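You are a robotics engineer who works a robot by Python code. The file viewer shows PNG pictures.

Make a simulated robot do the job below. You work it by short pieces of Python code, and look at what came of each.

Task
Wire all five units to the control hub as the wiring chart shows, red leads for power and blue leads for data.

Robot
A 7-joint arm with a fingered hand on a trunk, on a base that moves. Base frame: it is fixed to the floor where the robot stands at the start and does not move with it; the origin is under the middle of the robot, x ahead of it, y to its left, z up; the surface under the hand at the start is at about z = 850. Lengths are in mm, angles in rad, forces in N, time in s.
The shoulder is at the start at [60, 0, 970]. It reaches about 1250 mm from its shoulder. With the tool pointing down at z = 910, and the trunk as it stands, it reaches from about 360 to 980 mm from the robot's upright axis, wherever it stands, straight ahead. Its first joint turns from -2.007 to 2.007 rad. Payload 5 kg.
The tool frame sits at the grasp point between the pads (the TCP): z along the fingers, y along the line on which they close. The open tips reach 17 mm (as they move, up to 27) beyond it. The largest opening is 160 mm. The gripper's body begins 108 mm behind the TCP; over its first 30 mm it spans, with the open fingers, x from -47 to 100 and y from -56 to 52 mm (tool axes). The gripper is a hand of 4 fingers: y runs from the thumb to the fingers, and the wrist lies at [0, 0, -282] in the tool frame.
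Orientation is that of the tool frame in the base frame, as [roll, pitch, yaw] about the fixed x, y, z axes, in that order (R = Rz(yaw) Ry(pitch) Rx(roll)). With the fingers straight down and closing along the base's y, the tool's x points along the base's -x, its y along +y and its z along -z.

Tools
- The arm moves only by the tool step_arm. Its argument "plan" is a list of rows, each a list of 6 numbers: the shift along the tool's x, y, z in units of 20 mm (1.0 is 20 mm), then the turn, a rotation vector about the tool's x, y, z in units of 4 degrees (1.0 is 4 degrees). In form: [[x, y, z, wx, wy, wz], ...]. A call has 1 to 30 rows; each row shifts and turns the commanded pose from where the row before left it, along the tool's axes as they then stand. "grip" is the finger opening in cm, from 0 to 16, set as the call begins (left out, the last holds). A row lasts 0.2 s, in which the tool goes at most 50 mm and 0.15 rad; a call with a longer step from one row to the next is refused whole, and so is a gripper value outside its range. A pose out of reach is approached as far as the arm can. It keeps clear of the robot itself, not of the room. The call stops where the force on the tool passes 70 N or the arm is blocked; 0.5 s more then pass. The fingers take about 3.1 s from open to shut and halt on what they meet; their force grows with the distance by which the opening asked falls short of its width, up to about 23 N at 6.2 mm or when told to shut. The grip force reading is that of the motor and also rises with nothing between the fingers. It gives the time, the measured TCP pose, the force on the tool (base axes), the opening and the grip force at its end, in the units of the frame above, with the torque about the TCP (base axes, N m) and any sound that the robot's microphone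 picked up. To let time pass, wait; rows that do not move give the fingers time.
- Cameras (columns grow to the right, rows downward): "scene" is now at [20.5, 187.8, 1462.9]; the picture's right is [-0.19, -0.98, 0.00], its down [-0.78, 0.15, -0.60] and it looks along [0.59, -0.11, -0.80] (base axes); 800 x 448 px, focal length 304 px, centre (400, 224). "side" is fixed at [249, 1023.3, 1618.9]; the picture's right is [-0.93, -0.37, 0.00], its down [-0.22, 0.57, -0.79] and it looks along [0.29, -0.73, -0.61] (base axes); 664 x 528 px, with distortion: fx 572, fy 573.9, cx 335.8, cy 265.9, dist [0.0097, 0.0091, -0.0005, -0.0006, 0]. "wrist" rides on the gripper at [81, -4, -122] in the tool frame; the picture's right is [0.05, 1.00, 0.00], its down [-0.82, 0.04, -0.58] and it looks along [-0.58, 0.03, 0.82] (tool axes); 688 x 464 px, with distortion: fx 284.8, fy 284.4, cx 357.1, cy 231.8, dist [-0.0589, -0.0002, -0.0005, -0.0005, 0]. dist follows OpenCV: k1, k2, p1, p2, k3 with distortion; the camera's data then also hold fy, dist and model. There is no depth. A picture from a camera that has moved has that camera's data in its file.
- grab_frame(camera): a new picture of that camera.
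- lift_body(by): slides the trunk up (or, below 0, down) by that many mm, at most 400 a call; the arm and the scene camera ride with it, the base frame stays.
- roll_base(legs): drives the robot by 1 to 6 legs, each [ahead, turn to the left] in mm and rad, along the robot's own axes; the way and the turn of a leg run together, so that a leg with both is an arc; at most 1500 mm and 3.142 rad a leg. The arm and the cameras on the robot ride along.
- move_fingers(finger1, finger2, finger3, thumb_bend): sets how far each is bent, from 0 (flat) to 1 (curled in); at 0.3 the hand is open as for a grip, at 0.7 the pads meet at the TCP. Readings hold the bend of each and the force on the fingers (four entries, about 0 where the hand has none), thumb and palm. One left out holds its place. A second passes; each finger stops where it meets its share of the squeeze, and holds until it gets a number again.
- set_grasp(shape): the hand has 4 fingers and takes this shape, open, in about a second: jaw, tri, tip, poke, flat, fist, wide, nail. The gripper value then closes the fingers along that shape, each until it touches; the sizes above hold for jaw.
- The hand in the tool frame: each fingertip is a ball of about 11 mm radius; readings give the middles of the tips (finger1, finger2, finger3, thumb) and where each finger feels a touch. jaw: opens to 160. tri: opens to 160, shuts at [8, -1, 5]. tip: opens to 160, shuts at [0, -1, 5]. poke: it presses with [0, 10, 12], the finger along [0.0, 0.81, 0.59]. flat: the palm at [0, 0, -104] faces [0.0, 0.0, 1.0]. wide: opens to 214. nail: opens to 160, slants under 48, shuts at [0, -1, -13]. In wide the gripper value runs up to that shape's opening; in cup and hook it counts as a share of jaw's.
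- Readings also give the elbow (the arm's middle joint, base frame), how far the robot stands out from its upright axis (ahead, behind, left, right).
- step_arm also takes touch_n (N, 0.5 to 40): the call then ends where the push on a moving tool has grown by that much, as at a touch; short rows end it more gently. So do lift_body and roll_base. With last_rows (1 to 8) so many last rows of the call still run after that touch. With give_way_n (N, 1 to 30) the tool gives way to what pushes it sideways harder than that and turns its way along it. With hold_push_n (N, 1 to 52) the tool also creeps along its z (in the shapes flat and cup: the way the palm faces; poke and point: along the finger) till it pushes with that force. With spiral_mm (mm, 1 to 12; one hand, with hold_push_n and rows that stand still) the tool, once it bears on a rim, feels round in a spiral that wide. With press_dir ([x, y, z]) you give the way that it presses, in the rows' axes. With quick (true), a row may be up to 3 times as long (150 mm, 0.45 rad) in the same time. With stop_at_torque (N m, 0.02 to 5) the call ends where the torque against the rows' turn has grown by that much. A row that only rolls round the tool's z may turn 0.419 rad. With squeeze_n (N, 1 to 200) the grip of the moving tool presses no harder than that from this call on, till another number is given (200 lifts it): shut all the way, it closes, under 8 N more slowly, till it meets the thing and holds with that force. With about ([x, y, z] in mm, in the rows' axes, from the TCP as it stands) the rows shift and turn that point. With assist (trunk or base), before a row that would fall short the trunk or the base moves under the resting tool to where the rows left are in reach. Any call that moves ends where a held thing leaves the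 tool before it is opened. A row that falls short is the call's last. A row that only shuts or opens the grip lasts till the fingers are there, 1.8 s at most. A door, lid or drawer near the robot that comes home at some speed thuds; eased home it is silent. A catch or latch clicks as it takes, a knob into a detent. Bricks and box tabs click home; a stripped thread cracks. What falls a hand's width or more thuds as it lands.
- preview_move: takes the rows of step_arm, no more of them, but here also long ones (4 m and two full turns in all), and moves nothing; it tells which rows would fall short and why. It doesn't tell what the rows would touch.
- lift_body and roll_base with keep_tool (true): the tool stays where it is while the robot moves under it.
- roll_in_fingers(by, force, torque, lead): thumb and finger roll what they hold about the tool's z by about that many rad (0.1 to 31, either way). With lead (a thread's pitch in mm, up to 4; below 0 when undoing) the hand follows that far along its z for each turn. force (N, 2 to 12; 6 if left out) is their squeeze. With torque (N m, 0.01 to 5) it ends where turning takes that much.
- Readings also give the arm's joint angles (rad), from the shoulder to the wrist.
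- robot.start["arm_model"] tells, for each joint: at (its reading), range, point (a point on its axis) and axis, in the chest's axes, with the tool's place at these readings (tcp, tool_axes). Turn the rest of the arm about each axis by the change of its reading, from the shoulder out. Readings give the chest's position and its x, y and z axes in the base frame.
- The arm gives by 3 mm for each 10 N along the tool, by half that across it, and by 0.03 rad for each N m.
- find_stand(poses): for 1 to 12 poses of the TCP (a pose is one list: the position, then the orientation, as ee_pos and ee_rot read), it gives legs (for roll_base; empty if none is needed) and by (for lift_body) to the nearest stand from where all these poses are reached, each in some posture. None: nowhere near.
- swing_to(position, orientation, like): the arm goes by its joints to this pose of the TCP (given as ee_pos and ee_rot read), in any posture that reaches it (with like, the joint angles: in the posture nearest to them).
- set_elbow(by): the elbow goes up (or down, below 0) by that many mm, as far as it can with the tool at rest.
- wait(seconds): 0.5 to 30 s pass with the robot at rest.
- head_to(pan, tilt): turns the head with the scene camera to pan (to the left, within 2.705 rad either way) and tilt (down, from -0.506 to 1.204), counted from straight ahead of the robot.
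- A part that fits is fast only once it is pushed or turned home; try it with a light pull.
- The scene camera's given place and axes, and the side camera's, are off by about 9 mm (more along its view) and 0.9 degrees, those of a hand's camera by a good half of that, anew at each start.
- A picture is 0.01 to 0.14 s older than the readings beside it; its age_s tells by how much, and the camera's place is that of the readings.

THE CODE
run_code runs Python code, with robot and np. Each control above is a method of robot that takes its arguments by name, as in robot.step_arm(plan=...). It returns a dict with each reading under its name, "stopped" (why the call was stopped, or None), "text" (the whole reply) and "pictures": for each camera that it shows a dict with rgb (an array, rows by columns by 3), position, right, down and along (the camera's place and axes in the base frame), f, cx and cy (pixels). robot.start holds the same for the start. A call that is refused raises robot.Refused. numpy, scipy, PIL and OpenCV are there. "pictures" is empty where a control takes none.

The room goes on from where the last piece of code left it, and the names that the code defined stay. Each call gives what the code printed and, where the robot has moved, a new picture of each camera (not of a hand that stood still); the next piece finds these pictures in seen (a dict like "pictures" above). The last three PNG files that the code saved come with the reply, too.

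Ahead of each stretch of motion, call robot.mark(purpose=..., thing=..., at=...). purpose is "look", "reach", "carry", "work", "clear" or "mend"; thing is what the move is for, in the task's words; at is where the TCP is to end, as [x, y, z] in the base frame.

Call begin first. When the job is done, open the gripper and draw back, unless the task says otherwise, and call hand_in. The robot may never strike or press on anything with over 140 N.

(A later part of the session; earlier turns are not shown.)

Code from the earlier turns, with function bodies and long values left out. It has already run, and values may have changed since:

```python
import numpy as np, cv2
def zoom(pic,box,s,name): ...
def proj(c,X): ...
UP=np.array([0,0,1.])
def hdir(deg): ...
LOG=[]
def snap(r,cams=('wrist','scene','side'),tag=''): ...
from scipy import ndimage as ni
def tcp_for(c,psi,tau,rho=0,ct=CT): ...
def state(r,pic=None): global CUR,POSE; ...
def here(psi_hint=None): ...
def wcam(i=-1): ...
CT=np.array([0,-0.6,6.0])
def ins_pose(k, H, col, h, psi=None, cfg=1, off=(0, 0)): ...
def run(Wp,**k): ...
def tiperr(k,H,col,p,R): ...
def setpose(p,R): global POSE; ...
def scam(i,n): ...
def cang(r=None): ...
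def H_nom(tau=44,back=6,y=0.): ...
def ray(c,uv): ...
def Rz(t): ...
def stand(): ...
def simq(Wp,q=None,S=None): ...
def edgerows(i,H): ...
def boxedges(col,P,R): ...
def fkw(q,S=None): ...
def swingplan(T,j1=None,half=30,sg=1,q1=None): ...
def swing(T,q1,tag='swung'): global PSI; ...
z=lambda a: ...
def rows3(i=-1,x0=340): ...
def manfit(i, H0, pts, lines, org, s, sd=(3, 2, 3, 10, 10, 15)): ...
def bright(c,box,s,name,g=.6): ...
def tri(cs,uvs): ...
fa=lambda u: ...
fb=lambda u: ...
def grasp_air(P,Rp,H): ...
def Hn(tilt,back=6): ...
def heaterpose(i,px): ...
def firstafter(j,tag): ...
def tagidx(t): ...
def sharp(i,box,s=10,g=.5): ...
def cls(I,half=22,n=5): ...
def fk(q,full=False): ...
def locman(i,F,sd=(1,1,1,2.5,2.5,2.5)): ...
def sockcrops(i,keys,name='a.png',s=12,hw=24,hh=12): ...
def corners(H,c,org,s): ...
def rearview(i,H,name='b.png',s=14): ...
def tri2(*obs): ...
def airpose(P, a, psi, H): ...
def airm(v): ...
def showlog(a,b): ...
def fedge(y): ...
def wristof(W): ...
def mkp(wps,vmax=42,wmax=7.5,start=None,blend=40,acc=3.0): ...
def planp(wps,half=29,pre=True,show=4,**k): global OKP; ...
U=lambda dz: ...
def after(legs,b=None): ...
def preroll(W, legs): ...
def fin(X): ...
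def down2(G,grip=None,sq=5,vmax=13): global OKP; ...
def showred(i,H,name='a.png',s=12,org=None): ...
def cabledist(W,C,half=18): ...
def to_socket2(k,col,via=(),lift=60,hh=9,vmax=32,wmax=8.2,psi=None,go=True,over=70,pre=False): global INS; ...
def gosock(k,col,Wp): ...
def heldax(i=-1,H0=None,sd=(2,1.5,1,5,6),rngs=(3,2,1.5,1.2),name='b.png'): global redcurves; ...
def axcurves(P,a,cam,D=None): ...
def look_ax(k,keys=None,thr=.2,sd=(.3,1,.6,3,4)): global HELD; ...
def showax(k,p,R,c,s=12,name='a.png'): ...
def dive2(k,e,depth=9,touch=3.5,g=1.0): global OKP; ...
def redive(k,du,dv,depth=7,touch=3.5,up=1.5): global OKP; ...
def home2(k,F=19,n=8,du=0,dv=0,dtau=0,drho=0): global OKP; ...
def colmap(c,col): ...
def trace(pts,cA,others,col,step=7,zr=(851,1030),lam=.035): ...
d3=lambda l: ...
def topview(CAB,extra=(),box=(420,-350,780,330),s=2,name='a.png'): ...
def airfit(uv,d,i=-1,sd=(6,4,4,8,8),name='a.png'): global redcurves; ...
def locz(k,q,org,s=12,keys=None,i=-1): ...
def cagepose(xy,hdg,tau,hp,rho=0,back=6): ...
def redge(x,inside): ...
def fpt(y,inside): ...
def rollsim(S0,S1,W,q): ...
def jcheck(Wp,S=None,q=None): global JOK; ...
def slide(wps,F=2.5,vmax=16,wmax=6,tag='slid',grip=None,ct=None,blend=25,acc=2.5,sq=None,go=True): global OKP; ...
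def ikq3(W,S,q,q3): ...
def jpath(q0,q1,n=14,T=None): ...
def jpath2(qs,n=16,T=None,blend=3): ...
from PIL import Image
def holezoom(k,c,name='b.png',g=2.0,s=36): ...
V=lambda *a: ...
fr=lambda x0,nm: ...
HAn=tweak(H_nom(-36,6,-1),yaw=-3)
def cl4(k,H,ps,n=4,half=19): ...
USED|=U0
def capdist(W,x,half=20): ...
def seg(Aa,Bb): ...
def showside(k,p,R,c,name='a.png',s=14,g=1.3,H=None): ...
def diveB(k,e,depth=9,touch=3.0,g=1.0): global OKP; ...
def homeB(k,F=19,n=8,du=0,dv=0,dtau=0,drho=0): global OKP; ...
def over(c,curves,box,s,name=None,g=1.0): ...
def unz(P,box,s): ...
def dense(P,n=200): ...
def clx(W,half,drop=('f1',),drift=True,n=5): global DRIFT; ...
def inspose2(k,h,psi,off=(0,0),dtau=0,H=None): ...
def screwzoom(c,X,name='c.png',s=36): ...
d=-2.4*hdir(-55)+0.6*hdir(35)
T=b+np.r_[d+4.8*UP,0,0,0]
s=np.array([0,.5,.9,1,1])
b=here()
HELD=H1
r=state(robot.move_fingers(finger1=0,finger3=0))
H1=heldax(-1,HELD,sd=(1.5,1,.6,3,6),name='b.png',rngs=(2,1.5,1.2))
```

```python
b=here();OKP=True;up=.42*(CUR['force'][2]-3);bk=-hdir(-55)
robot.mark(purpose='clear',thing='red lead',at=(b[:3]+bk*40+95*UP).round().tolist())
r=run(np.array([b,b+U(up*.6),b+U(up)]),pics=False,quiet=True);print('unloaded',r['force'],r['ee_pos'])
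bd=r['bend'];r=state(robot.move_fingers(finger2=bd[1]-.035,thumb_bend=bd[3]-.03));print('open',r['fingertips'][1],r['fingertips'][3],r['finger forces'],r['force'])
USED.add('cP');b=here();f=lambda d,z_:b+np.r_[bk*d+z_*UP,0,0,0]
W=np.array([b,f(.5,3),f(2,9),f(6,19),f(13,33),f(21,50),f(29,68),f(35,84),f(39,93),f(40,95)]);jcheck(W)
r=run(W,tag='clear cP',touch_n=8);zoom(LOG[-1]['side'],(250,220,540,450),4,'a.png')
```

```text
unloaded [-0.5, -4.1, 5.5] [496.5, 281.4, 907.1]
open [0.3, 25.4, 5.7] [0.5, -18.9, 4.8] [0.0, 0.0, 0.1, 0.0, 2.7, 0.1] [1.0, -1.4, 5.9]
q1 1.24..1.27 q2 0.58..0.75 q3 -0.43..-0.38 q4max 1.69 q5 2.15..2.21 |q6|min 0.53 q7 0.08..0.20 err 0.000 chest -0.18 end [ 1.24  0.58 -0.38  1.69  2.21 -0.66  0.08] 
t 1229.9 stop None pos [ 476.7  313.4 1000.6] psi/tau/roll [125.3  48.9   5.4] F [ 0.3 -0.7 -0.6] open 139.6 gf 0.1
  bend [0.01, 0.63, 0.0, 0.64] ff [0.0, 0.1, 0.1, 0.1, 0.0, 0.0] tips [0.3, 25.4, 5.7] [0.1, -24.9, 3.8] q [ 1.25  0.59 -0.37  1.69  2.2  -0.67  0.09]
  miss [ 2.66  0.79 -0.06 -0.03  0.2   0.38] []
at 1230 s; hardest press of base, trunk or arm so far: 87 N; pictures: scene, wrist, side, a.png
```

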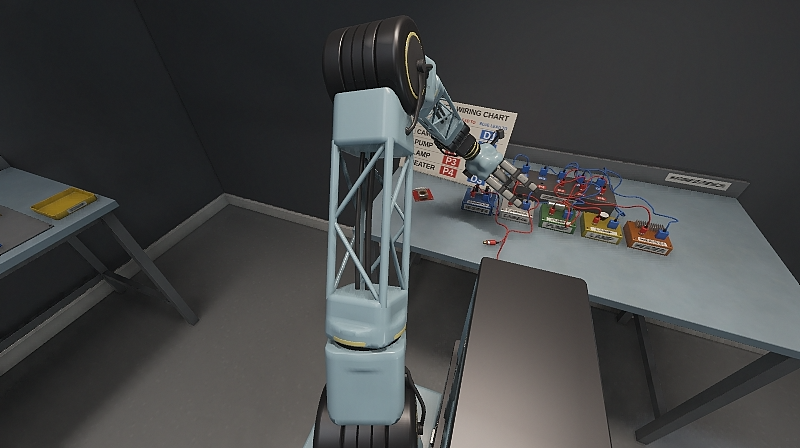

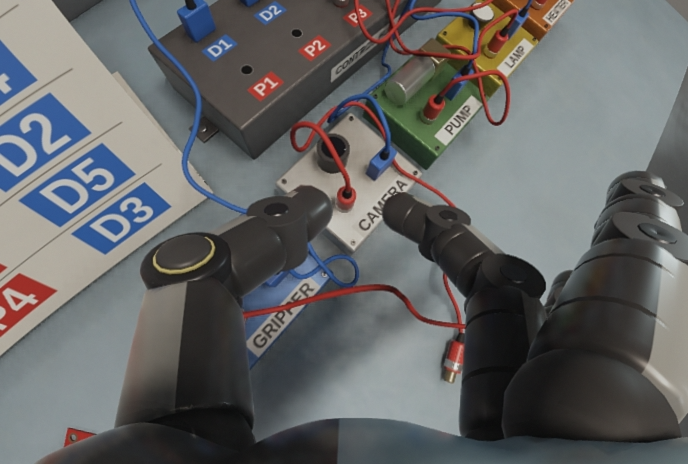

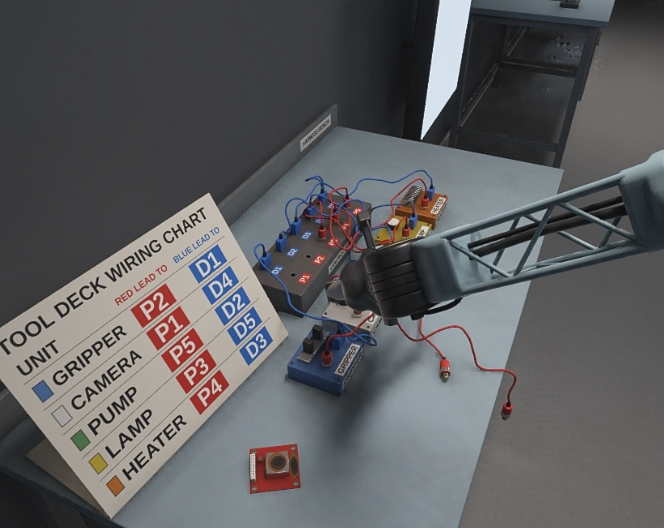

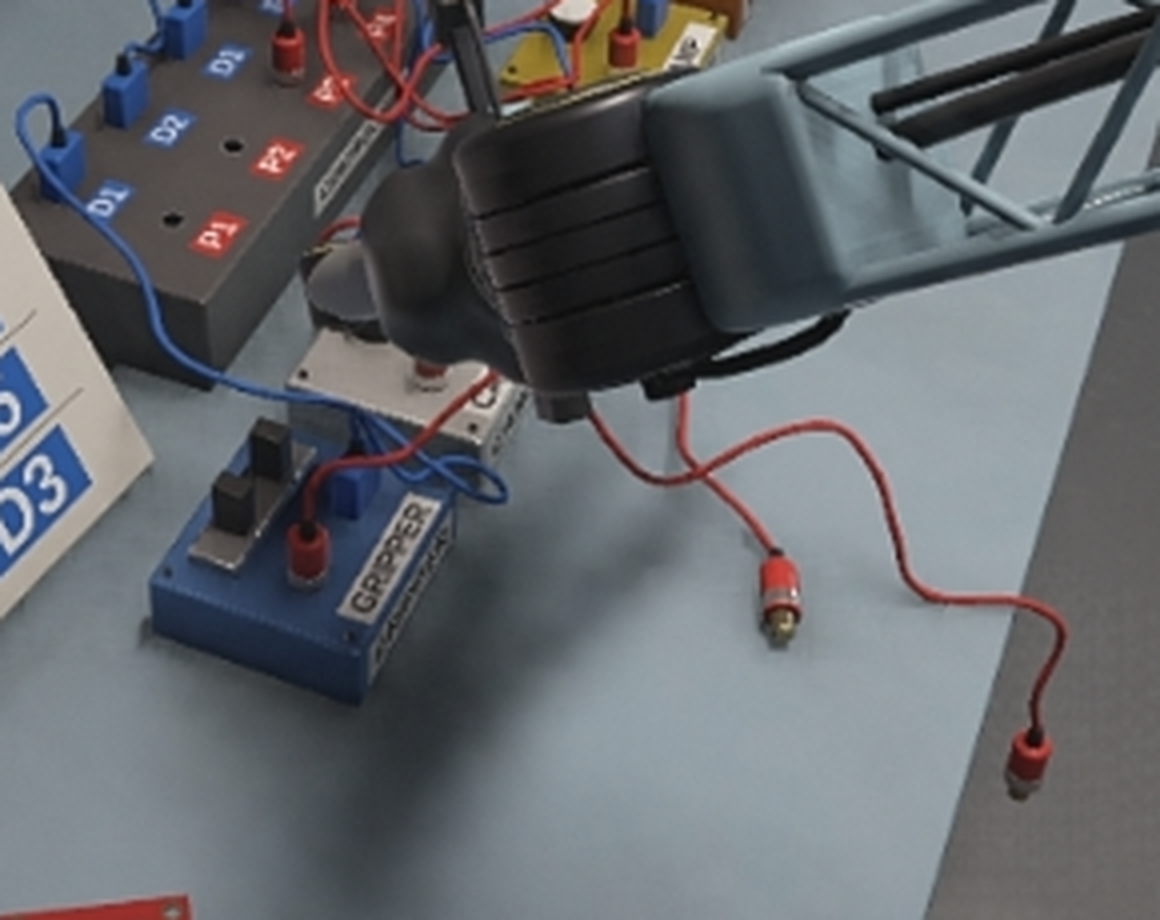

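```python
ix={LOG[i].get('tag'):i for i in range(378,len(LOG))};print(ix)
i1=ix['slack right'];i2=ix['lifted']
ims=[over(scam(-1,'side'),[],(490,365,530,425),14),over(scam(i1,'scene'),[],(431,240,471,300),14),over(scam(i2,'scene'),[],(386,228,426,288),14)]
Image.fromarray(np.hstack(ims)).save('a.png')
```

```text
{'clear gP': 378, 'over R1b': 379, 'down': 380, 'slid1': 381, 'slid': 382, 'edge': 383, 'firm': 396, 'lifted': 385, 'rolled': 386, 'slack right': 387, 'above cP': 389, 'hover cP': 390, 'near cP': 391, 'in cP': 392, 'home cP': 397, 'regrip cP': 395, 'clear cP': 398}
at 1230 s; hardest press of base, trunk or arm so far: 87 N; pictures: a.png
```

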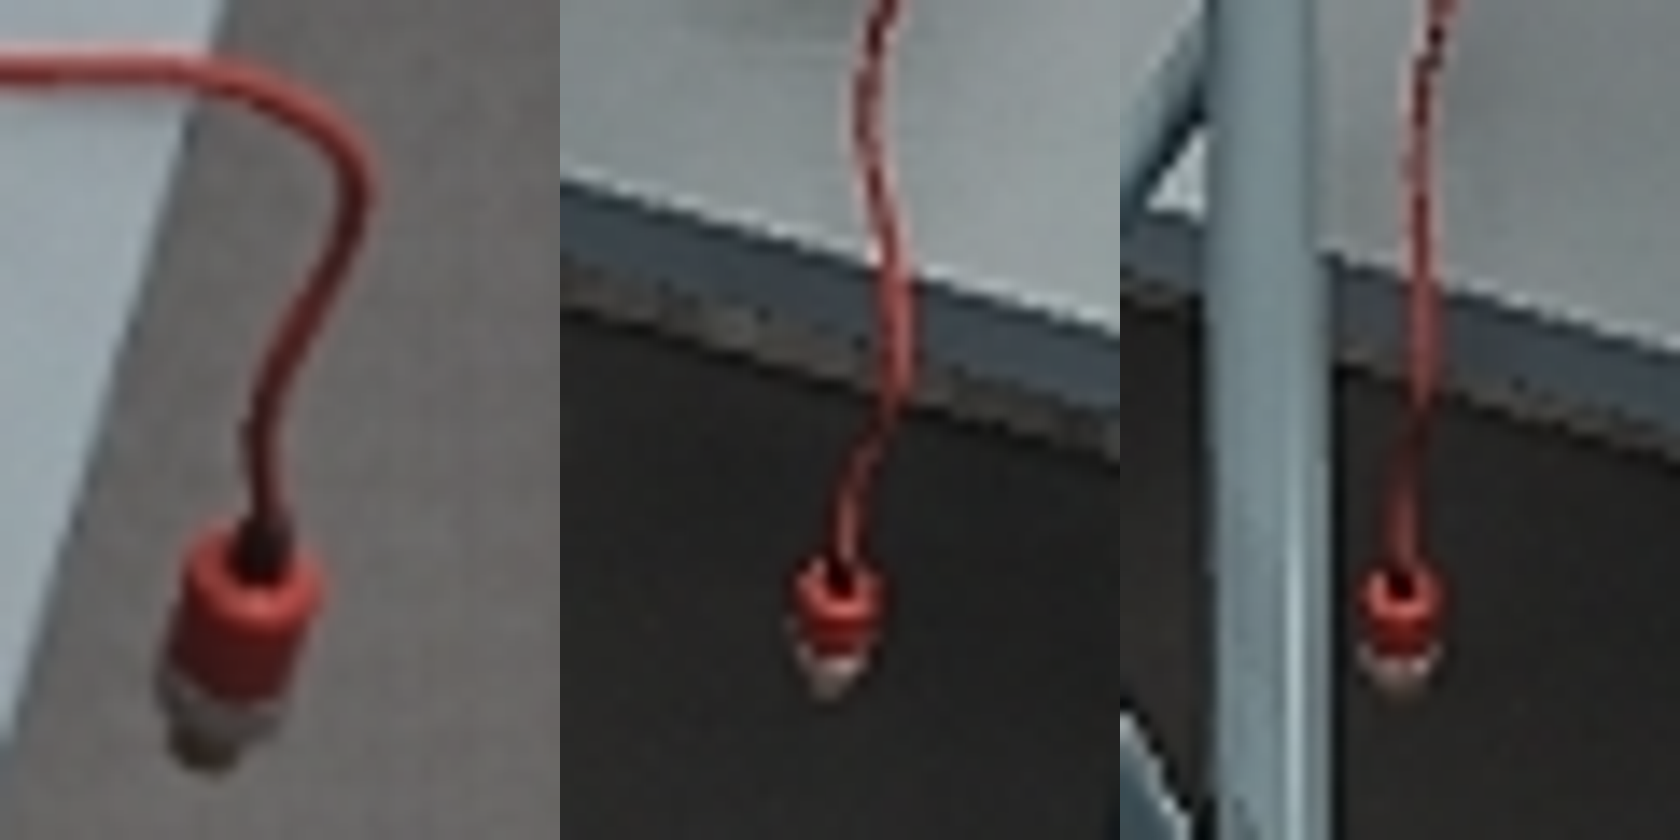

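```python
cs,c1,c2=scam(-1,'side'),scam(i1,'scene'),scam(i2,'scene')
def t3(a,b_,c_): return tri2((cs,unz(a,(490,365),14)),(c1,unz(b_,(431,240),14)),(c2,unz(c_,(386,228),14)))
top=t3((255,570),(279,590),(282,593));tip=t3((205,745),(268,672),(278,665));print(top,tip,fin(top[0]))
ax=tip[0]-top[0];print(ax,np.linalg.norm(ax))
print(t3((365,190),(340,370),(305,370)),t3((200,70),(330,270),(303,290)))
for i in(295,297,299):
    r=LOG[i]['r'];print(r['ee_pos'],r['joint angles'],r['robot x, y, heading'],r['chest position'],r['stands out'],r['elbow'])
print(CUR['stands out'],CUR['trunk travel left (down, up)'])
ims=[LOG[i]['wrist']['rgb'] for i in(295,297)];Image.fromarray(np.hstack(ims)).save('a.png')
Image.fromarray(np.hstack([LOG[i]['side']['rgb'] for i in(295,297) if 'side' in LOG[i]])).save('b.png')
```

```text
(array([201.15, 277.84, 763.86]), [0.4, 0.2, 0.6]) (array([202.75, 279.06, 731.3 ]), [2.8, 1.8, 2.4]) -20.832958508766197
[  1.6    1.22 -32.56] 32.620890934500956
(array([202.95, 274.59, 839.16]), [3.5, 1.5, 2.1]) (array([222.02, 279.09, 850.37]), [2.5, 1.1, 2.1])
[183.3, 300.4, 717.3] [1.264, 0.771, 0.058, 2.508, 0.538, -0.97, 1.614] [-325.7, 72.8, 1.73] [-326.1, 74.3, 1041.0] [310.0, 310.0, 350.0, 570.0] [-1.1, 303.9, 1371.3]
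[205.2, 299.4, 714.0] [1.279, 0.778, 0.044, 2.464, 0.522, -0.935, 1.599] [-325.7, 72.8, 1.73] [-326.2, 74.4, 1041.0] [310.0, 310.0, 350.0, 591.0] [6.2, 300.9, 1366.2]
[205.3, 297.5, 717.3] [1.281, 0.768, 0.042, 2.468, 0.52, -0.929, 1.595] [-325.7, 72.8, 1.73] [-326.1, 74.4, 1041.0] [310.0, 310.0, 350.0, 590.0] [4.9, 298.9, 1368.2]
[310.0, 310.0, 350.0, 850.0] [-396.0, 594.0]
at 1230 s; hardest press of base, trunk or arm so far: 87 N; pictures: a.png, b.png
```

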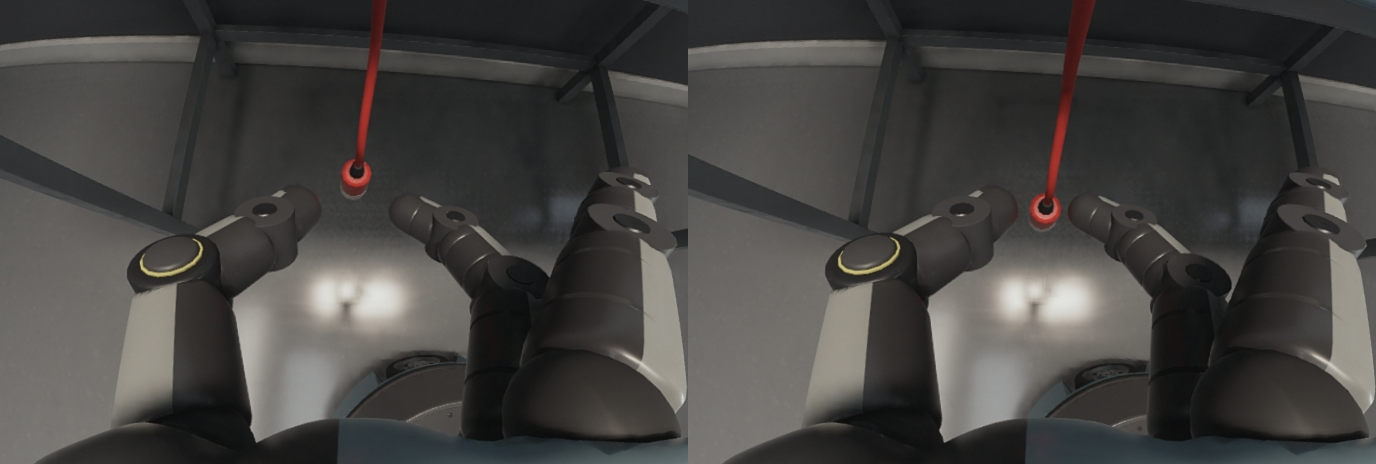

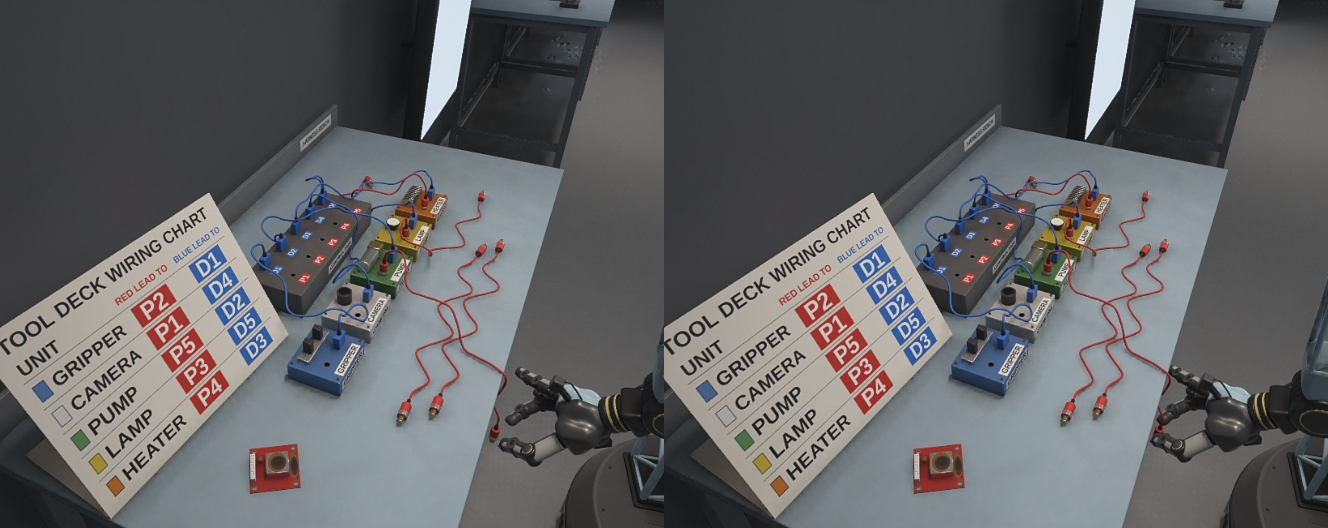

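```python
PC=np.array([201.6,278.3,751.]);Hh=H_nom(-42,5.5,-1)
def hangpose(psi,tau=48,back=0,up=0,PC=PC): return tcp_for(PC+(5.5+up)*UP+back*hdir(psi),psi,tau,2,CT)
b=here();print(b)
for yb in(100,150,200,260,330,408):
  for psi in(177,160):
    S1=stand().copy();S1[1]=yb;G=hangpose(psi);G[3]+=360*np.round((b[3]-G[3])/360)
    st=b+[0,yb-408.6,60,0,0,0];I=ins_pose('P2',HAn,'R',0,psi=-25);I[3]+=360*np.round((b[3]-I[3])/360)
    mid=np.r_[170,278,1000,G[3],40,2]
    print(yb,psi,end=' ');Q=jcheck(mkp([mid,G+np.r_[25*hdir(psi),0,0,0],G],start=st),S=S1)
    print('      ',end=' ');jcheck(mkp([G+[-10,0,120,0,0,0],mid,I+[-100,0,150,0,0,0],I+U(100),I],start=G),S=S1,q=Q[-1])
print(clx(hangpose(177),24,drop=('f1d','f3d')),clx(hangpose(160),24,drop=()))
```

```text
[ 478.38  315.58 1000.38 -234.79   48.78    5.45]
100 177 q1 1.09..2.00 q2 -0.05..1.00 q3 -0.34..1.01 q4max 2.57 q5 0.67..2.25 |q6|min 0.33 q7 -0.03..0.87 err 0.104 chest 0.35 end [ 2.    0.99  0.92  2.57  0.67 -1.32  0.87]   <-- CHEST
       q1 1.76..2.00 q2 -0.08..0.99 q3 0.57..0.98 q4max 2.57 q5 0.67..1.76 |q6|min 0.26 q7 0.03..0.87 err 0.080 chest 0.34 end [ 1.76  0.85  0.57  1.48  1.38 -0.79  0.22]   <-- CHEST
100 160 q1 1.09..1.27 q2 0.01..0.66 q3 -0.34..0.14 q4max 2.55 q5 0.94..2.25 |q6|min 0.57 q7 -0.03..1.49 err 0.000 chest -0.01 end [ 1.12  0.66  0.12  2.5   0.94 -0.9   1.48] 
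       q1 1.09..1.38 q2 0.01..0.78 q3 -0.16..0.12 q4max 2.54 q5 0.94..1.94 |q6|min 0.42 q7 -0.06..1.48 err 0.000 chest -0.01 end [ 1.3   0.78 -0.16  1.48  1.76 -0.42  0.22] 
150 177 q1 1.09..2.00 q2 -0.07..0.87 q3 -0.35..0.84 q4max 2.57 q5 0.59..2.25 |q6|min 0.25 q7 -0.03..0.95 err 0.155 chest 0.32 end [ 2.    0.86  0.77  2.57  0.59 -1.15  0.95]   <-- CHEST
       q1 1.78..2.00 q2 -0.11..0.86 q3 0.49..0.81 q4max 2.57 q5 0.59..1.70 |q6|min 0.16 q7 0.01..0.95 err 0.127 chest 0.30 end [ 1.78  0.82  0.49  1.5   1.38 -0.69  0.22]   <-- CHEST
150 160 q1 1.09..2.00 q2 -0.02..1.01 q3 -0.35..1.02 q4max 2.57 q5 0.85..2.25 |q6|min 0.50 q7 -0.03..1.02 err 0.048 chest 0.35 end [ 2.    1.    0.93  2.55  0.85 -1.45  1.02]   <-- CHEST
       q1 1.82..2.00 q2 -0.04..1.00 q3 0.55..0.99 q4max 2.57 q5 0.85..1.85 |q6|min 0.47 q7 0.01..1.02 err 0.032 chest 0.34 end [ 1.82  0.83  0.55  1.5   1.36 -0.72  0.21]   <-- CHEST
200 177 q1 1.10..2.00 q2 -0.09..0.76 q3 -0.36..0.64 q4max 2.57 q5 0.44..2.25 |q6|min 0.13 q7 -0.03..1.04 err 0.186 chest 0.29 end [ 2.    0.76  0.6   2.57  0.44 -1.    1.04]   <-- CHEST
       q1 1.80..2.00 q2 -0.12..0.80 q3 0.40..0.63 q4max 2.57 q5 0.44..1.63 |q6|min 0.07 q7 -0.02..1.04 err 0.154 chest 0.27 end [ 1.8   0.8   0.4   1.51  1.39 -0.59  0.22]   <-- CHEST
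200 160 q1 1.09..2.00 q2 -0.05..0.89 q3 -0.36..0.87 q4max 2.57 q5 0.79..2.25 |q6|min 0.42 q7 -0.03..1.08 err 0.099 chest 0.32 end [ 2.    0.87  0.78  2.57  0.79 -1.29  1.08]   <-- CHEST
       q1 1.84..2.00 q2 -0.08..0.87 q3 0.46..0.83 q4max 2.57 q5 0.79..1.80 |q6|min 0.36 q7 -0.02..1.08 err 0.079 chest 0.31 end [ 1.84  0.81  0.46  1.51  1.36 -0.63  0.21]   <-- CHEST
260 177 q1 1.09..2.00 q2 -0.10..0.69 q3 -0.53..0.39 q4max 2.57 q5 0.16..2.25 |q6|min 0.07 q7 -0.03..1.36 err 0.192 chest 0.26 end [ 2.    0.69  0.38  2.57  0.16 -0.88  1.21]   <-- CHEST
       q1 1.80..2.00 q2 -0.10..0.78 q3 0.15..0.39 q4max 2.57 q5 -0.25..1.67 |q6|min 0.02 q7 -0.08..1.78 err 0.158 chest 0.25 end [ 1.8   0.78  0.28  1.51  1.4  -0.47  0.23]   <-- CHEST
260 160 q1 1.10..2.00 q2 -0.07..0.77 q3 -0.38..0.66 q4max 2.57 q5 0.66..2.25 |q6|min 0.32 q7 -0.03..1.14 err 0.139 chest 0.29 end [ 2.    0.77  0.6   2.57  0.66 -1.11  1.14]   <-- CHEST
       q1 1.84..2.00 q2 -0.09..0.79 q3 0.35..0.63 q4max 2.57 q5 0.66..1.72 |q6|min 0.25 q7 -0.07..1.14 err 0.114 chest 0.28 end [ 1.84  0.79  0.35  1.51  1.37 -0.51  0.21]   <-- CHEST
330 177 q1 1.09..2.00 q2 -0.08..0.90 q3 -0.89..0.14 q4max 2.57 q5 1.40..2.52 |q6|min 0.02 q7 -1.19..0.07 err 0.152 chest 0.02 end [ 1.09  0.9  -0.89  2.57  2.52  1.14 -0.87] 
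       q1 1.09..1.68 q2 -0.11..0.90 q3 -0.89..-0.05 q4max 2.57 q5 1.68..2.52 |q6|min 0.02 q7 -1.04..0.14 err 0.128 chest 0.06 end [ 1.4   0.83 -0.49  1.48  1.82 -0.02  0.14] 
330 160 q1 1.19..2.00 q2 -0.07..0.69 q3 -0.45..0.40 q4max 2.57 q5 0.41..2.25 |q6|min 0.21 q7 -0.03..1.26 err 0.146 chest 0.26 end [ 2.    0.69  0.37  2.57  0.41 -0.96  1.26]   <-- CHEST
       q1 1.84..2.00 q2 -0.08..0.78 q3 0.20..0.38 q4max 2.57 q5 0.41..1.72 |q6|min 0.14 q7 -0.17..1.26 err 0.117 chest 0.25 end [ 1.84  0.78  0.2   1.48  1.4  -0.36  0.21]   <-- CHEST
408 177 q1 1.16..2.00 q2 -0.01..1.04 q3 -0.98..-0.09 q4max 2.57 q5 1.49..2.52 |q6|min 0.01 q7 -1.41..-0.03 err 0.061 chest 0.17 end [ 1.16  1.04 -0.98  2.55  2.52  1.32 -0.86]   <-- CHEST
       q1 1.09..1.36 q2 -0.03..1.08 q3 -1.14..-0.75 q4max 2.57 q5 1.36..2.52 |q6|min 0.21 q7 -0.87..0.75 err 0.036 chest 0.02 end [ 1.36  0.94 -0.75  1.43  1.69  0.21  0.38] 
408 160 q1 1.13..2.00 q2 -0.04..0.65 q3 -0.81..0.12 q4max 2.57 q5 -0.20..2.25 |q6|min 0.08 q7 -0.03..1.76 err 0.102 chest 0.25 end [ 2.    0.65  0.11  2.57  0.09 -0.91  1.44]   <-- CHEST
       q1 1.77..2.00 q2 -0.04..0.80 q3 -0.06..0.23 q4max 2.57 q5 0.09..1.89 |q6|min 0.04 q7 -0.37..1.44 err 0.072 chest 0.24 end [ 1.77  0.8  -0.06  1.43  1.49 -0.15  0.19]   <-- CHEST
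[(18.5, 'table', 'f1')] []
at 1230 s; hardest press of base, trunk or arm so far: 87 N; pictures: none, as the robot has not moved
```

```python
def wrapto(T,b): T=np.array(T,float);T[3]+=360*np.round((b[3]-T[3])/360);return T
for yb in(50,75,100):
  for psi in(155,162,170):
    S1=stand().copy();S1[1]=yb;G=wrapto(hangpose(psi),b)
    st=b+[-100,yb-408.6,60,0,0,0];I=wrapto(ins_pose('P2',HAn,'R',0,psi=-25),b)
    mid=np.r_[165,285,930,G[3],38,2];Q0,_=simq(mkp([b+[-100,0,60,0,0,0]]))
    print(yb,psi,end=' ');Q=jcheck(mkp([np.r_[230,250,1040,G[3]-10,35,2],mid,G+np.r_[25*hdir(psi),0,0,0],G],start=st),S=S1,q=Q0[-1])
    print('      ',end=' ');jcheck(mkp([G+[-10,0,120,0,0,0],np.r_[230,270,1000,G[3],45,2],I+[-100,30,150,0,0,0],I+U(100),I],start=G),S=S1,q=Q[-1])
```

```text
50 155 q1 1.09..1.16 q2 0.12..0.69 q3 -0.41..0.28 q4max 2.44 q5 1.21..2.29 |q6|min 0.68 q7 0.11..1.37 err 0.000 chest -0.05 end [ 1.11  0.69  0.25  2.4   1.21 -0.95  1.36] 
       q1 1.11..1.44 q2 0.18..0.79 q3 0.08..0.28 q4max 2.43 q5 1.21..1.83 |q6|min 0.59 q7 0.00..1.36 err 0.000 chest -0.06 end [ 1.39  0.79  0.08  1.45  1.67 -0.59  0.23] 
50 162 q1 1.09..1.16 q2 0.09..0.67 q3 -0.41..0.24 q4max 2.49 q5 1.04..2.28 |q6|min 0.59 q7 0.03..1.41 err 0.000 chest -0.04 end [ 1.11  0.67  0.21  2.45  1.04 -0.94  1.4 ] 
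       q1 1.11..1.39 q2 0.15..0.79 q3 0.00..0.23 q4max 2.49 q5 1.04..1.87 |q6|min 0.55 q7 -0.01..1.40 err 0.000 chest -0.05 end [ 1.34  0.79  0.    1.45  1.71 -0.55  0.22] 
50 170 q1 1.09..1.16 q2 0.05..0.66 q3 -0.41..0.18 q4max 2.55 q5 0.83..2.27 |q6|min 0.49 q7 -0.09..1.46 err 0.000 chest -0.03 end [ 1.11  0.66  0.16  2.5   0.83 -0.92  1.45] 
       q1 1.09..1.33 q2 0.11..0.79 q3 -0.10..0.16 q4max 2.54 q5 0.83..1.93 |q6|min 0.50 q7 -0.03..1.45 err 0.000 chest -0.05 end [ 1.28  0.79 -0.1   1.45  1.78 -0.5   0.21] 
75 155 q1 1.09..1.16 q2 0.10..0.67 q3 -0.41..0.23 q4max 2.48 q5 1.15..2.28 |q6|min 0.64 q7 0.09..1.41 err 0.000 chest -0.04 end [ 1.11  0.67  0.2   2.43  1.15 -0.93  1.4 ] 
       q1 1.11..1.43 q2 0.16..0.78 q3 0.00..0.21 q4max 2.47 q5 1.15..1.86 |q6|min 0.52 q7 -0.02..1.40 err 0.000 chest -0.05 end [ 1.37  0.78  0.    1.47  1.68 -0.52  0.23] 
75 162 q1 1.09..1.16 q2 0.07..0.66 q3 -0.41..0.18 q4max 2.53 q5 0.97..2.26 |q6|min 0.55 q7 0.01..1.45 err 0.000 chest -0.03 end [ 1.11  0.66  0.16  2.48  0.97 -0.92  1.45] 
       q1 1.09..1.38 q2 0.12..0.78 q3 -0.08..0.16 q4max 2.52 q5 0.97..1.91 |q6|min 0.48 q7 -0.03..1.45 err 0.000 chest -0.05 end [ 1.32  0.78 -0.08  1.47  1.73 -0.48  0.22] 
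75 170 q1 1.09..1.66 q2 0.03..0.81 q3 -0.41..0.73 q4max 2.57 q5 0.83..2.25 |q6|min 0.45 q7 -0.12..1.18 err 0.018 chest 0.06 end [ 1.66  0.81  0.68  2.53  0.83 -1.21  1.16] 
       q1 1.66..2.00 q2 0.15..0.89 q3 0.66..1.02 q4max 2.57 q5 0.83..1.56 |q6|min 0.59 q7 0.03..1.16 err 0.006 chest 0.17 end [ 1.78  0.89  0.66  1.47  1.35 -0.86  0.2 ]   <-- CHEST
100 155 q1 1.09..1.16 q2 0.08..0.66 q3 -0.41..0.17 q4max 2.51 q5 1.08..2.28 |q6|min 0.60 q7 0.06..1.45 err 0.000 chest -0.04 end [ 1.11  0.66  0.14  2.46  1.08 -0.91  1.45] 
       q1 1.10..1.42 q2 0.13..0.78 q3 -0.08..0.14 q4max 2.50 q5 1.08..1.89 |q6|min 0.46 q7 -0.04..1.45 err 0.000 chest -0.05 end [ 1.35  0.78 -0.08  1.48  1.7  -0.46  0.23] 
100 162 q1 1.09..1.16 q2 0.05..0.66 q3 -0.41..0.12 q4max 2.56 q5 0.89..2.27 |q6|min 0.51 q7 -0.04..1.50 err 0.000 chest -0.02 end [ 1.12  0.66  0.1   2.51  0.89 -0.9   1.5 ] 
       q1 1.09..1.37 q2 0.10..0.78 q3 -0.16..0.10 q4max 2.55 q5 0.89..1.94 |q6|min 0.42 q7 -0.06..1.50 err 0.000 chest -0.04 end [ 1.3   0.78 -0.16  1.48  1.76 -0.42  0.22] 
100 170 q1 1.09..2.00 q2 0.02..1.08 q3 -0.41..1.09 q4max 2.57 q5 0.76..2.27 |q6|min 0.41 q7 -0.17..0.95 err 0.052 chest 0.37 end [ 2.    1.06  0.99  2.56  0.76 -1.46  0.9 ]   <-- CHEST
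       q1 1.79..2.00 q2 0.11..1.06 q3 0.62..1.06 q4max 2.57 q5 0.76..1.57 |q6|min 0.52 q7 0.03..0.90 err 0.038 chest 0.35 end [ 1.79  0.87  0.62  1.48  1.35 -0.82  0.21]   <-- CHEST
at 1230 s; hardest press of base, trunk or arm so far: 87 N; pictures: none, as the robot has not moved
```

```python
b=here();legs=[[-343,0.0]];G=wrapto(hangpose(160),b);GP=G+np.r_[25*hdir(160),0,0,0]
V=np.r_[235,255,1040,G[3]-10,36,2];P0=preroll(V,legs);print(P0,GP)
Wp=planp([b+[-60,20,55,0,-3,0],P0],half=26);jcheck(Wp);assert OKP and JOK
robot.mark(purpose='reach',thing='red lead',at=G[:3].round().tolist())
r=run(Wp,grip=3.4,pics=False,quiet=True);print(r['stopped'],r['force'],r['joint angles']);assert r['stopped'] is None
r=state(robot.roll_base(legs=legs));print(r['stopped'],r['robot x, y, heading'],r['ee_pos'])
Wp=planp([np.r_[160,288,920,G[3],40,2],GP+[-8,3,50,0,-2,0],GP],half=30,vmax=32);jcheck(Wp);print(np.round(Wp[::2]))
```

```text
[ 239.05  597.98 1040.   -210.     36.      2.  ] [ 173.76  287.94  760.53 -200.     48.      2.  ]
clear: plug gD/nail 67.3@0, plug gD/thumb 69.1@0, feat g/nail 69.3@0, feat g/thumb 71.8@0
12 rows; every row is in reach
q1 1.09..1.25 q2 0.10..0.59 q3 -0.37..0.01 q4max 2.18 q5 2.20..2.27 |q6|min 0.67 q7 0.01..0.08 err 0.000 chest -0.04 end [ 1.09  0.1   0.01  2.18  2.27 -0.73  0.06] 
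None [-0.2, 0.3, 0.1] [1.068, 0.093, -0.007, 2.187, 2.26, -0.728, 0.066]
None [-327.2, 60.6, 1.552] [233.5, 246.4, 1039.5]
clear: table/nail 34.4@9, table/thumb 36.5@9, table/f2 53.7@9, table/f1 68.8@11
12 rows; every row is in reach
q1 1.09..1.09 q2 0.10..0.67 q3 0.02..0.24 q4max 2.50 q5 1.09..2.26 |q6|min 0.62 q7 0.06..1.42 err 0.000 chest -0.05 end [ 1.09  0.67  0.23  2.47  1.09 -0.96  1.42] 
[[ 235.  248. 1040. -210.   36.    2.]
 [ 221.  255. 1017. -208.   37.    2.]
 [ 189.  272.  967. -204.   38.    2.]
 [ 162.  287.  912. -200.   40.    2.]
 [ 164.  290.  849. -200.   44.    2.]
 [ 169.  290.  788. -200.   47.    2.]
 [ 174.  288.  761. -200.   48.    2.]]
at 1235 s; hardest press of base, trunk or arm so far: 87 N; pictures: scene, wrist, side
```

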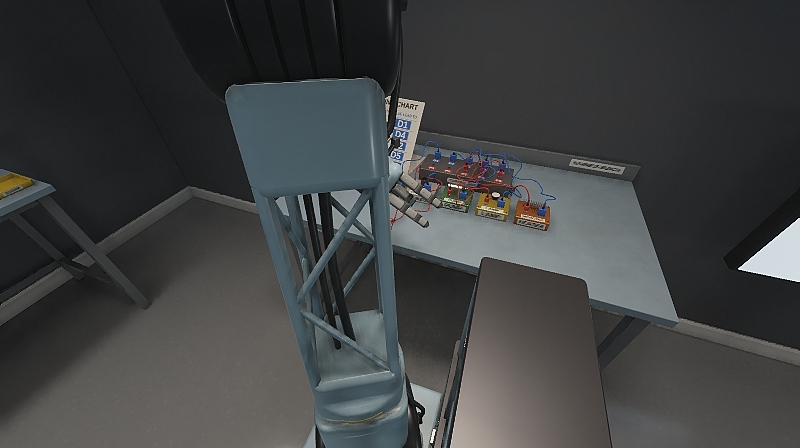

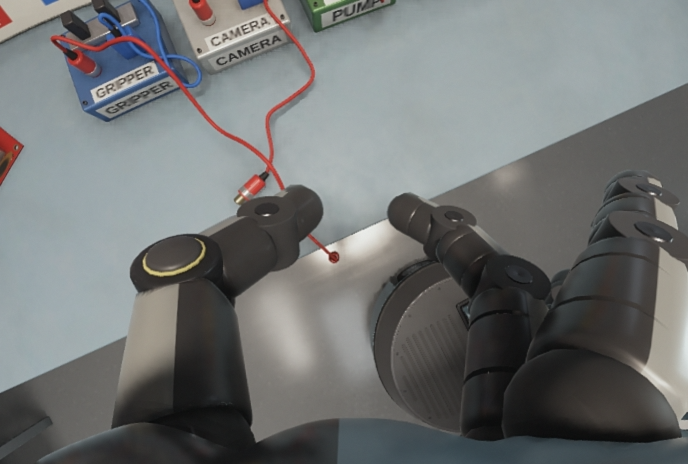

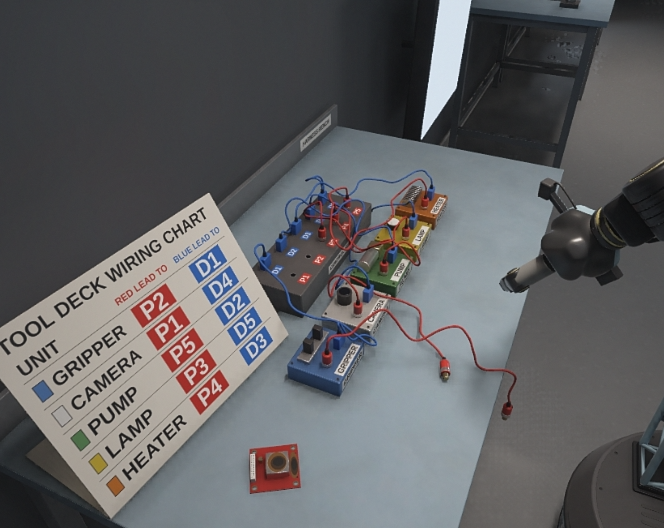

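```python
snap(CUR,tag='over R2b');cw=wcam(-1);print(proj(cw,top[0]))
im=cw['rgb'][245:270,322:347].astype(float);m=(im[...,0]-im[...,1]);print(np.unravel_index(ni.gaussian_filter(m,2.5).argmax(),m.shape))
t2=tri2((cw,(334,257.3)),(scam(-1,'side'),unz((255,570),(490,365),14)));print(t2)
PC=t2[0]+[.5,.4,-12.8];G=wrapto(hangpose(160,PC=PC),here());GP=G+np.r_[25*hdir(160),0,0,0]
Wp=planp([np.r_[160,288,920,G[3],40,2],GP+[-8,3,50,0,-2,0],GP],half=30,vmax=32);jcheck(Wp);assert OKP and JOK
r=run(Wp,tag='by hanging plug');zoom(LOG[-1]['wrist'],(300,130,420,250),6,'a.png')
```

```text
[337.3  256.52]
(np.int64(12), np.int64(11))
(array([201.95, 282.42, 768.7 ]), [0.8, 0.8])
clear: table/nail 32.7@9, table/thumb 35.5@9, table/f2 52.8@9, table/f1 67.4@11
12 rows; every row is in reach
q1 1.09..1.09 q2 0.10..0.66 q3 0.02..0.25 q4max 2.49 q5 1.11..2.26 |q6|min 0.62 q7 0.06..1.40 err 0.000 chest -0.05 end [ 1.09  0.66  0.24  2.47  1.11 -0.96  1.4 ] 
t 1237.8 stop None pos [172.4 290.  762.2] psi/tau/roll [160.1  48.1   1.9] F [ 0.5 -0.2  0. ] open 33.7 gf 0.0
  bend [0.01, 0.62, 0.01, 0.62] ff [0.0, 0.1, 0.0, 0.0, 0.0, 0.1] tips [0.0, 27.0, 5.7] [0.0, -30.3, 4.5] q [ 1.05  0.66  0.2   2.48  1.1  -0.94  1.43]
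  miss [-0.54 -1.24 -2.37  0.05  0.   -0.15] []
at 1238 s; hardest press of base, trunk or arm so far: 87 N; pictures: scene, wrist, side, a.png
```

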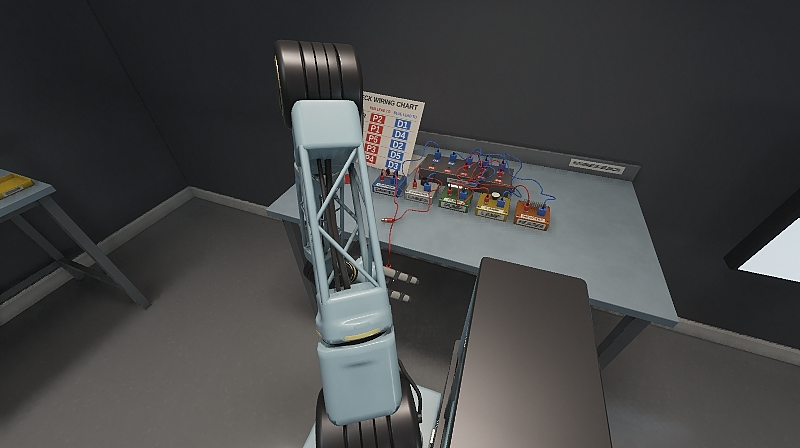

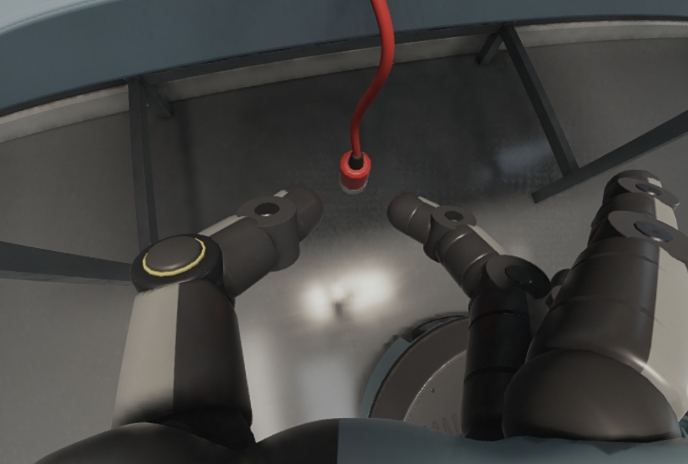

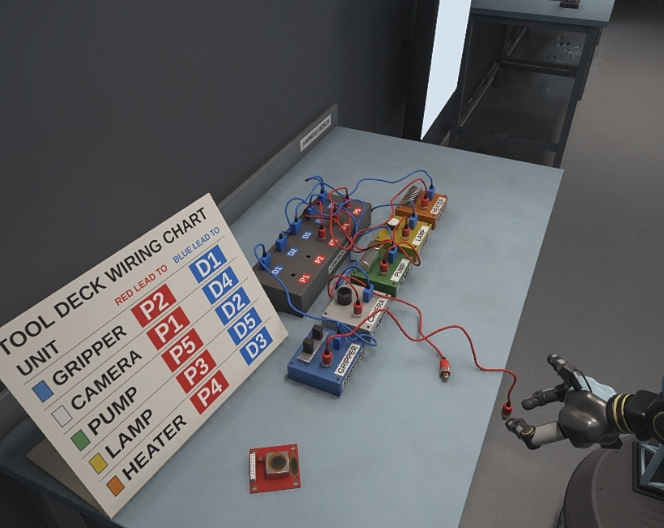

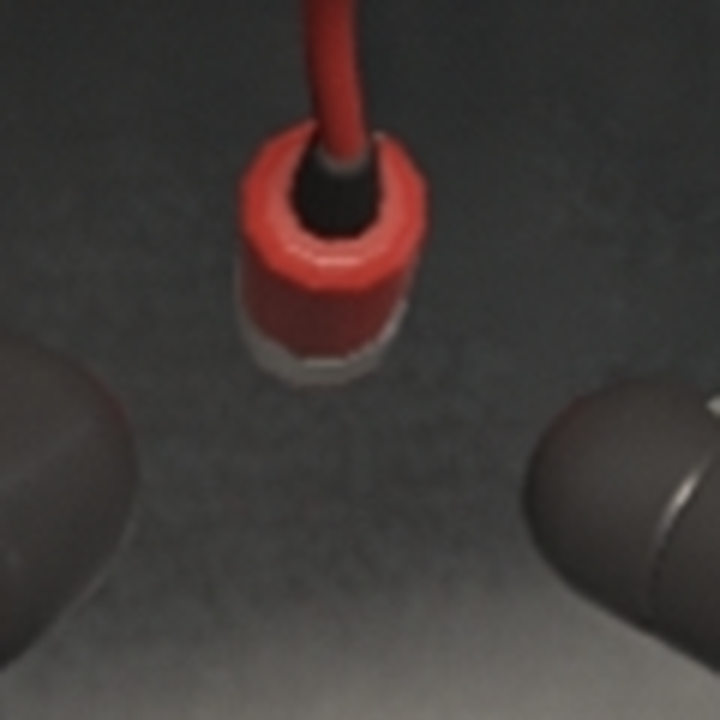

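```python
Pa,aa=airfit((355.7,163),150)
t3_=tri2((wcam(-1),(355.7,163)),(scam(-1,'side'),unz((255,570),(490,365),14)));print(t3_,t3_[0]-[0,0,12.8])
print(tri2((wcam(-1),(355.7,163)),(wcam(-2),(334,257.3))))
zoom(LOG[-1]['side'],(480,380,560,450),10,'b.png')
p,R=POSE;cs=scam(-1,'side');print([(proj(cs,p+R@np.array(CUR['fingertips'][k]))-[480,380]+.5)*10 for k in(1,3)])
```

```text
red fit [-1.41  0.31 -0.2   0.53 -0.42] n 78 err 0.25
origin [331 143]
centre [199.1 284.4 757.6] axis [ 0.01  0.01 -1.  ] rel. pinch [21.  -4.6 -1.4]
(array([200.59, 283.15, 768.73]), [0.8, 0.8]) [200.59 283.15 755.93]
(array([202.32, 282.61, 763.26]), [0.1, 0.1])
[array([465.61, 264.22]), array([321.29, 466.29])]
at 1238 s; hardest press of base, trunk or arm so far: 87 N; pictures: a.png, b.png
```

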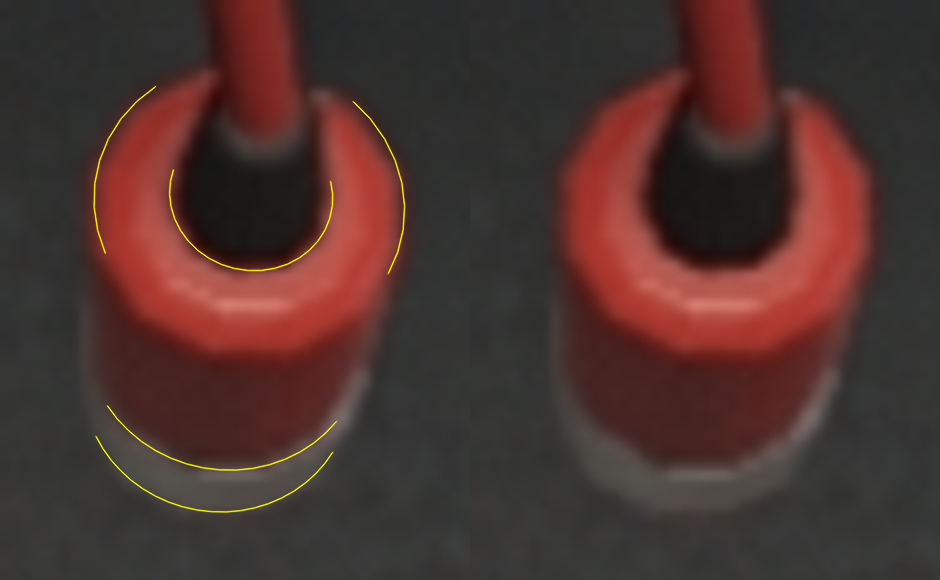

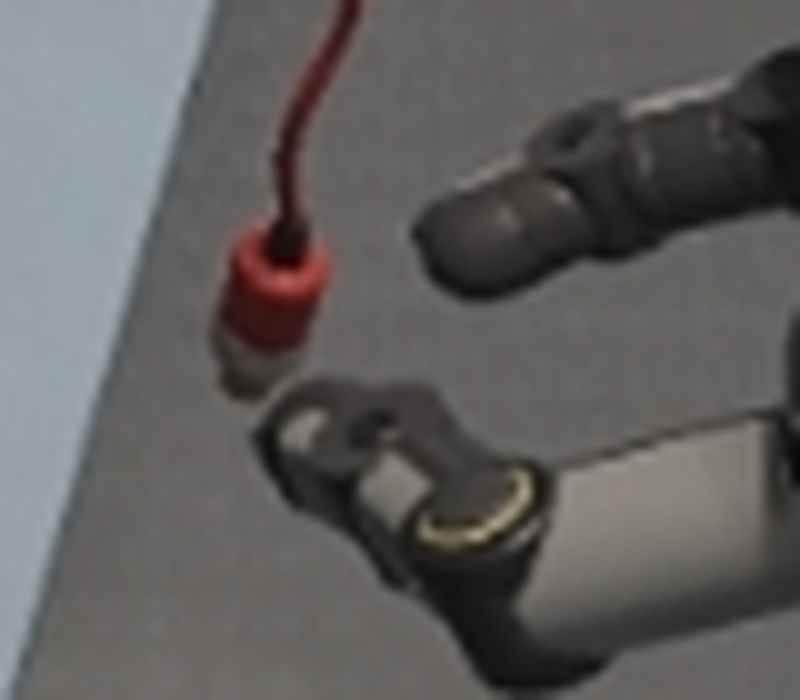

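```python
o_,v_=ray(wcam(-1),np.array([355.7,163]));Xt=o_+v_/np.linalg.norm(v_)*154.3;print(Xt)
PC=Xt+[.1,.1,-12.8];G=wrapto(hangpose(160,PC=PC),here());print(G-here())
Wp=mkp([G],vmax=7,acc=1.5);Wp=np.vstack([Wp,Wp[-1]]);OKP=True
r=run(Wp,grip=2.4,tag='around plug')
H1=heldax(-1,H_nom(-42,5.5,-1),sd=(4,3,3,4,4),name='b.png',rngs=(4,3,2,1.5,1.2));zoom(LOG[-1]['wrist'],(300,160,420,270),6,'a.png')
zoom(LOG[-1]['side'],(480,380,560,450),10,'c.png')
```

```text
[200.89 283.18 766.36]
[22.58 -6.85  0.03 -0.05 -0.    0.15]
t 1239.3 stop None pos [195.7 283.8 765.7] psi/tau/roll [160.   48.1   2. ] F [0.2 0.3 0.8] open 24.9 gf 0.1
  bend [0.01, 0.64, 0.01, 0.64] ff [0.0, 0.0, 0.1, 0.0, 0.0, 0.0] tips [0.2, 21.7, 6.2] [0.4, -25.3, 3.5] q [ 1.09  0.66  0.19  2.44  1.07 -0.92  1.4 ]
  miss [-0.27  0.27  2.13  0.19  0.1  -0.17] []
red fit [ 1.7  -1.11  0.22 -2.71 -1.24] n 63 err 0.19
held [-5.15  0.34 10.08] tilt 43.2 yaw 2.7 tips [array([ -5.5, -21.6,   0.8]), array([-9.8, 25.2, -1. ])]
origin [332 187]
at 1240 s; hardest press of base, trunk or arm so far: 87 N; pictures: scene, wrist, side, b.png, a.png, c.png
```

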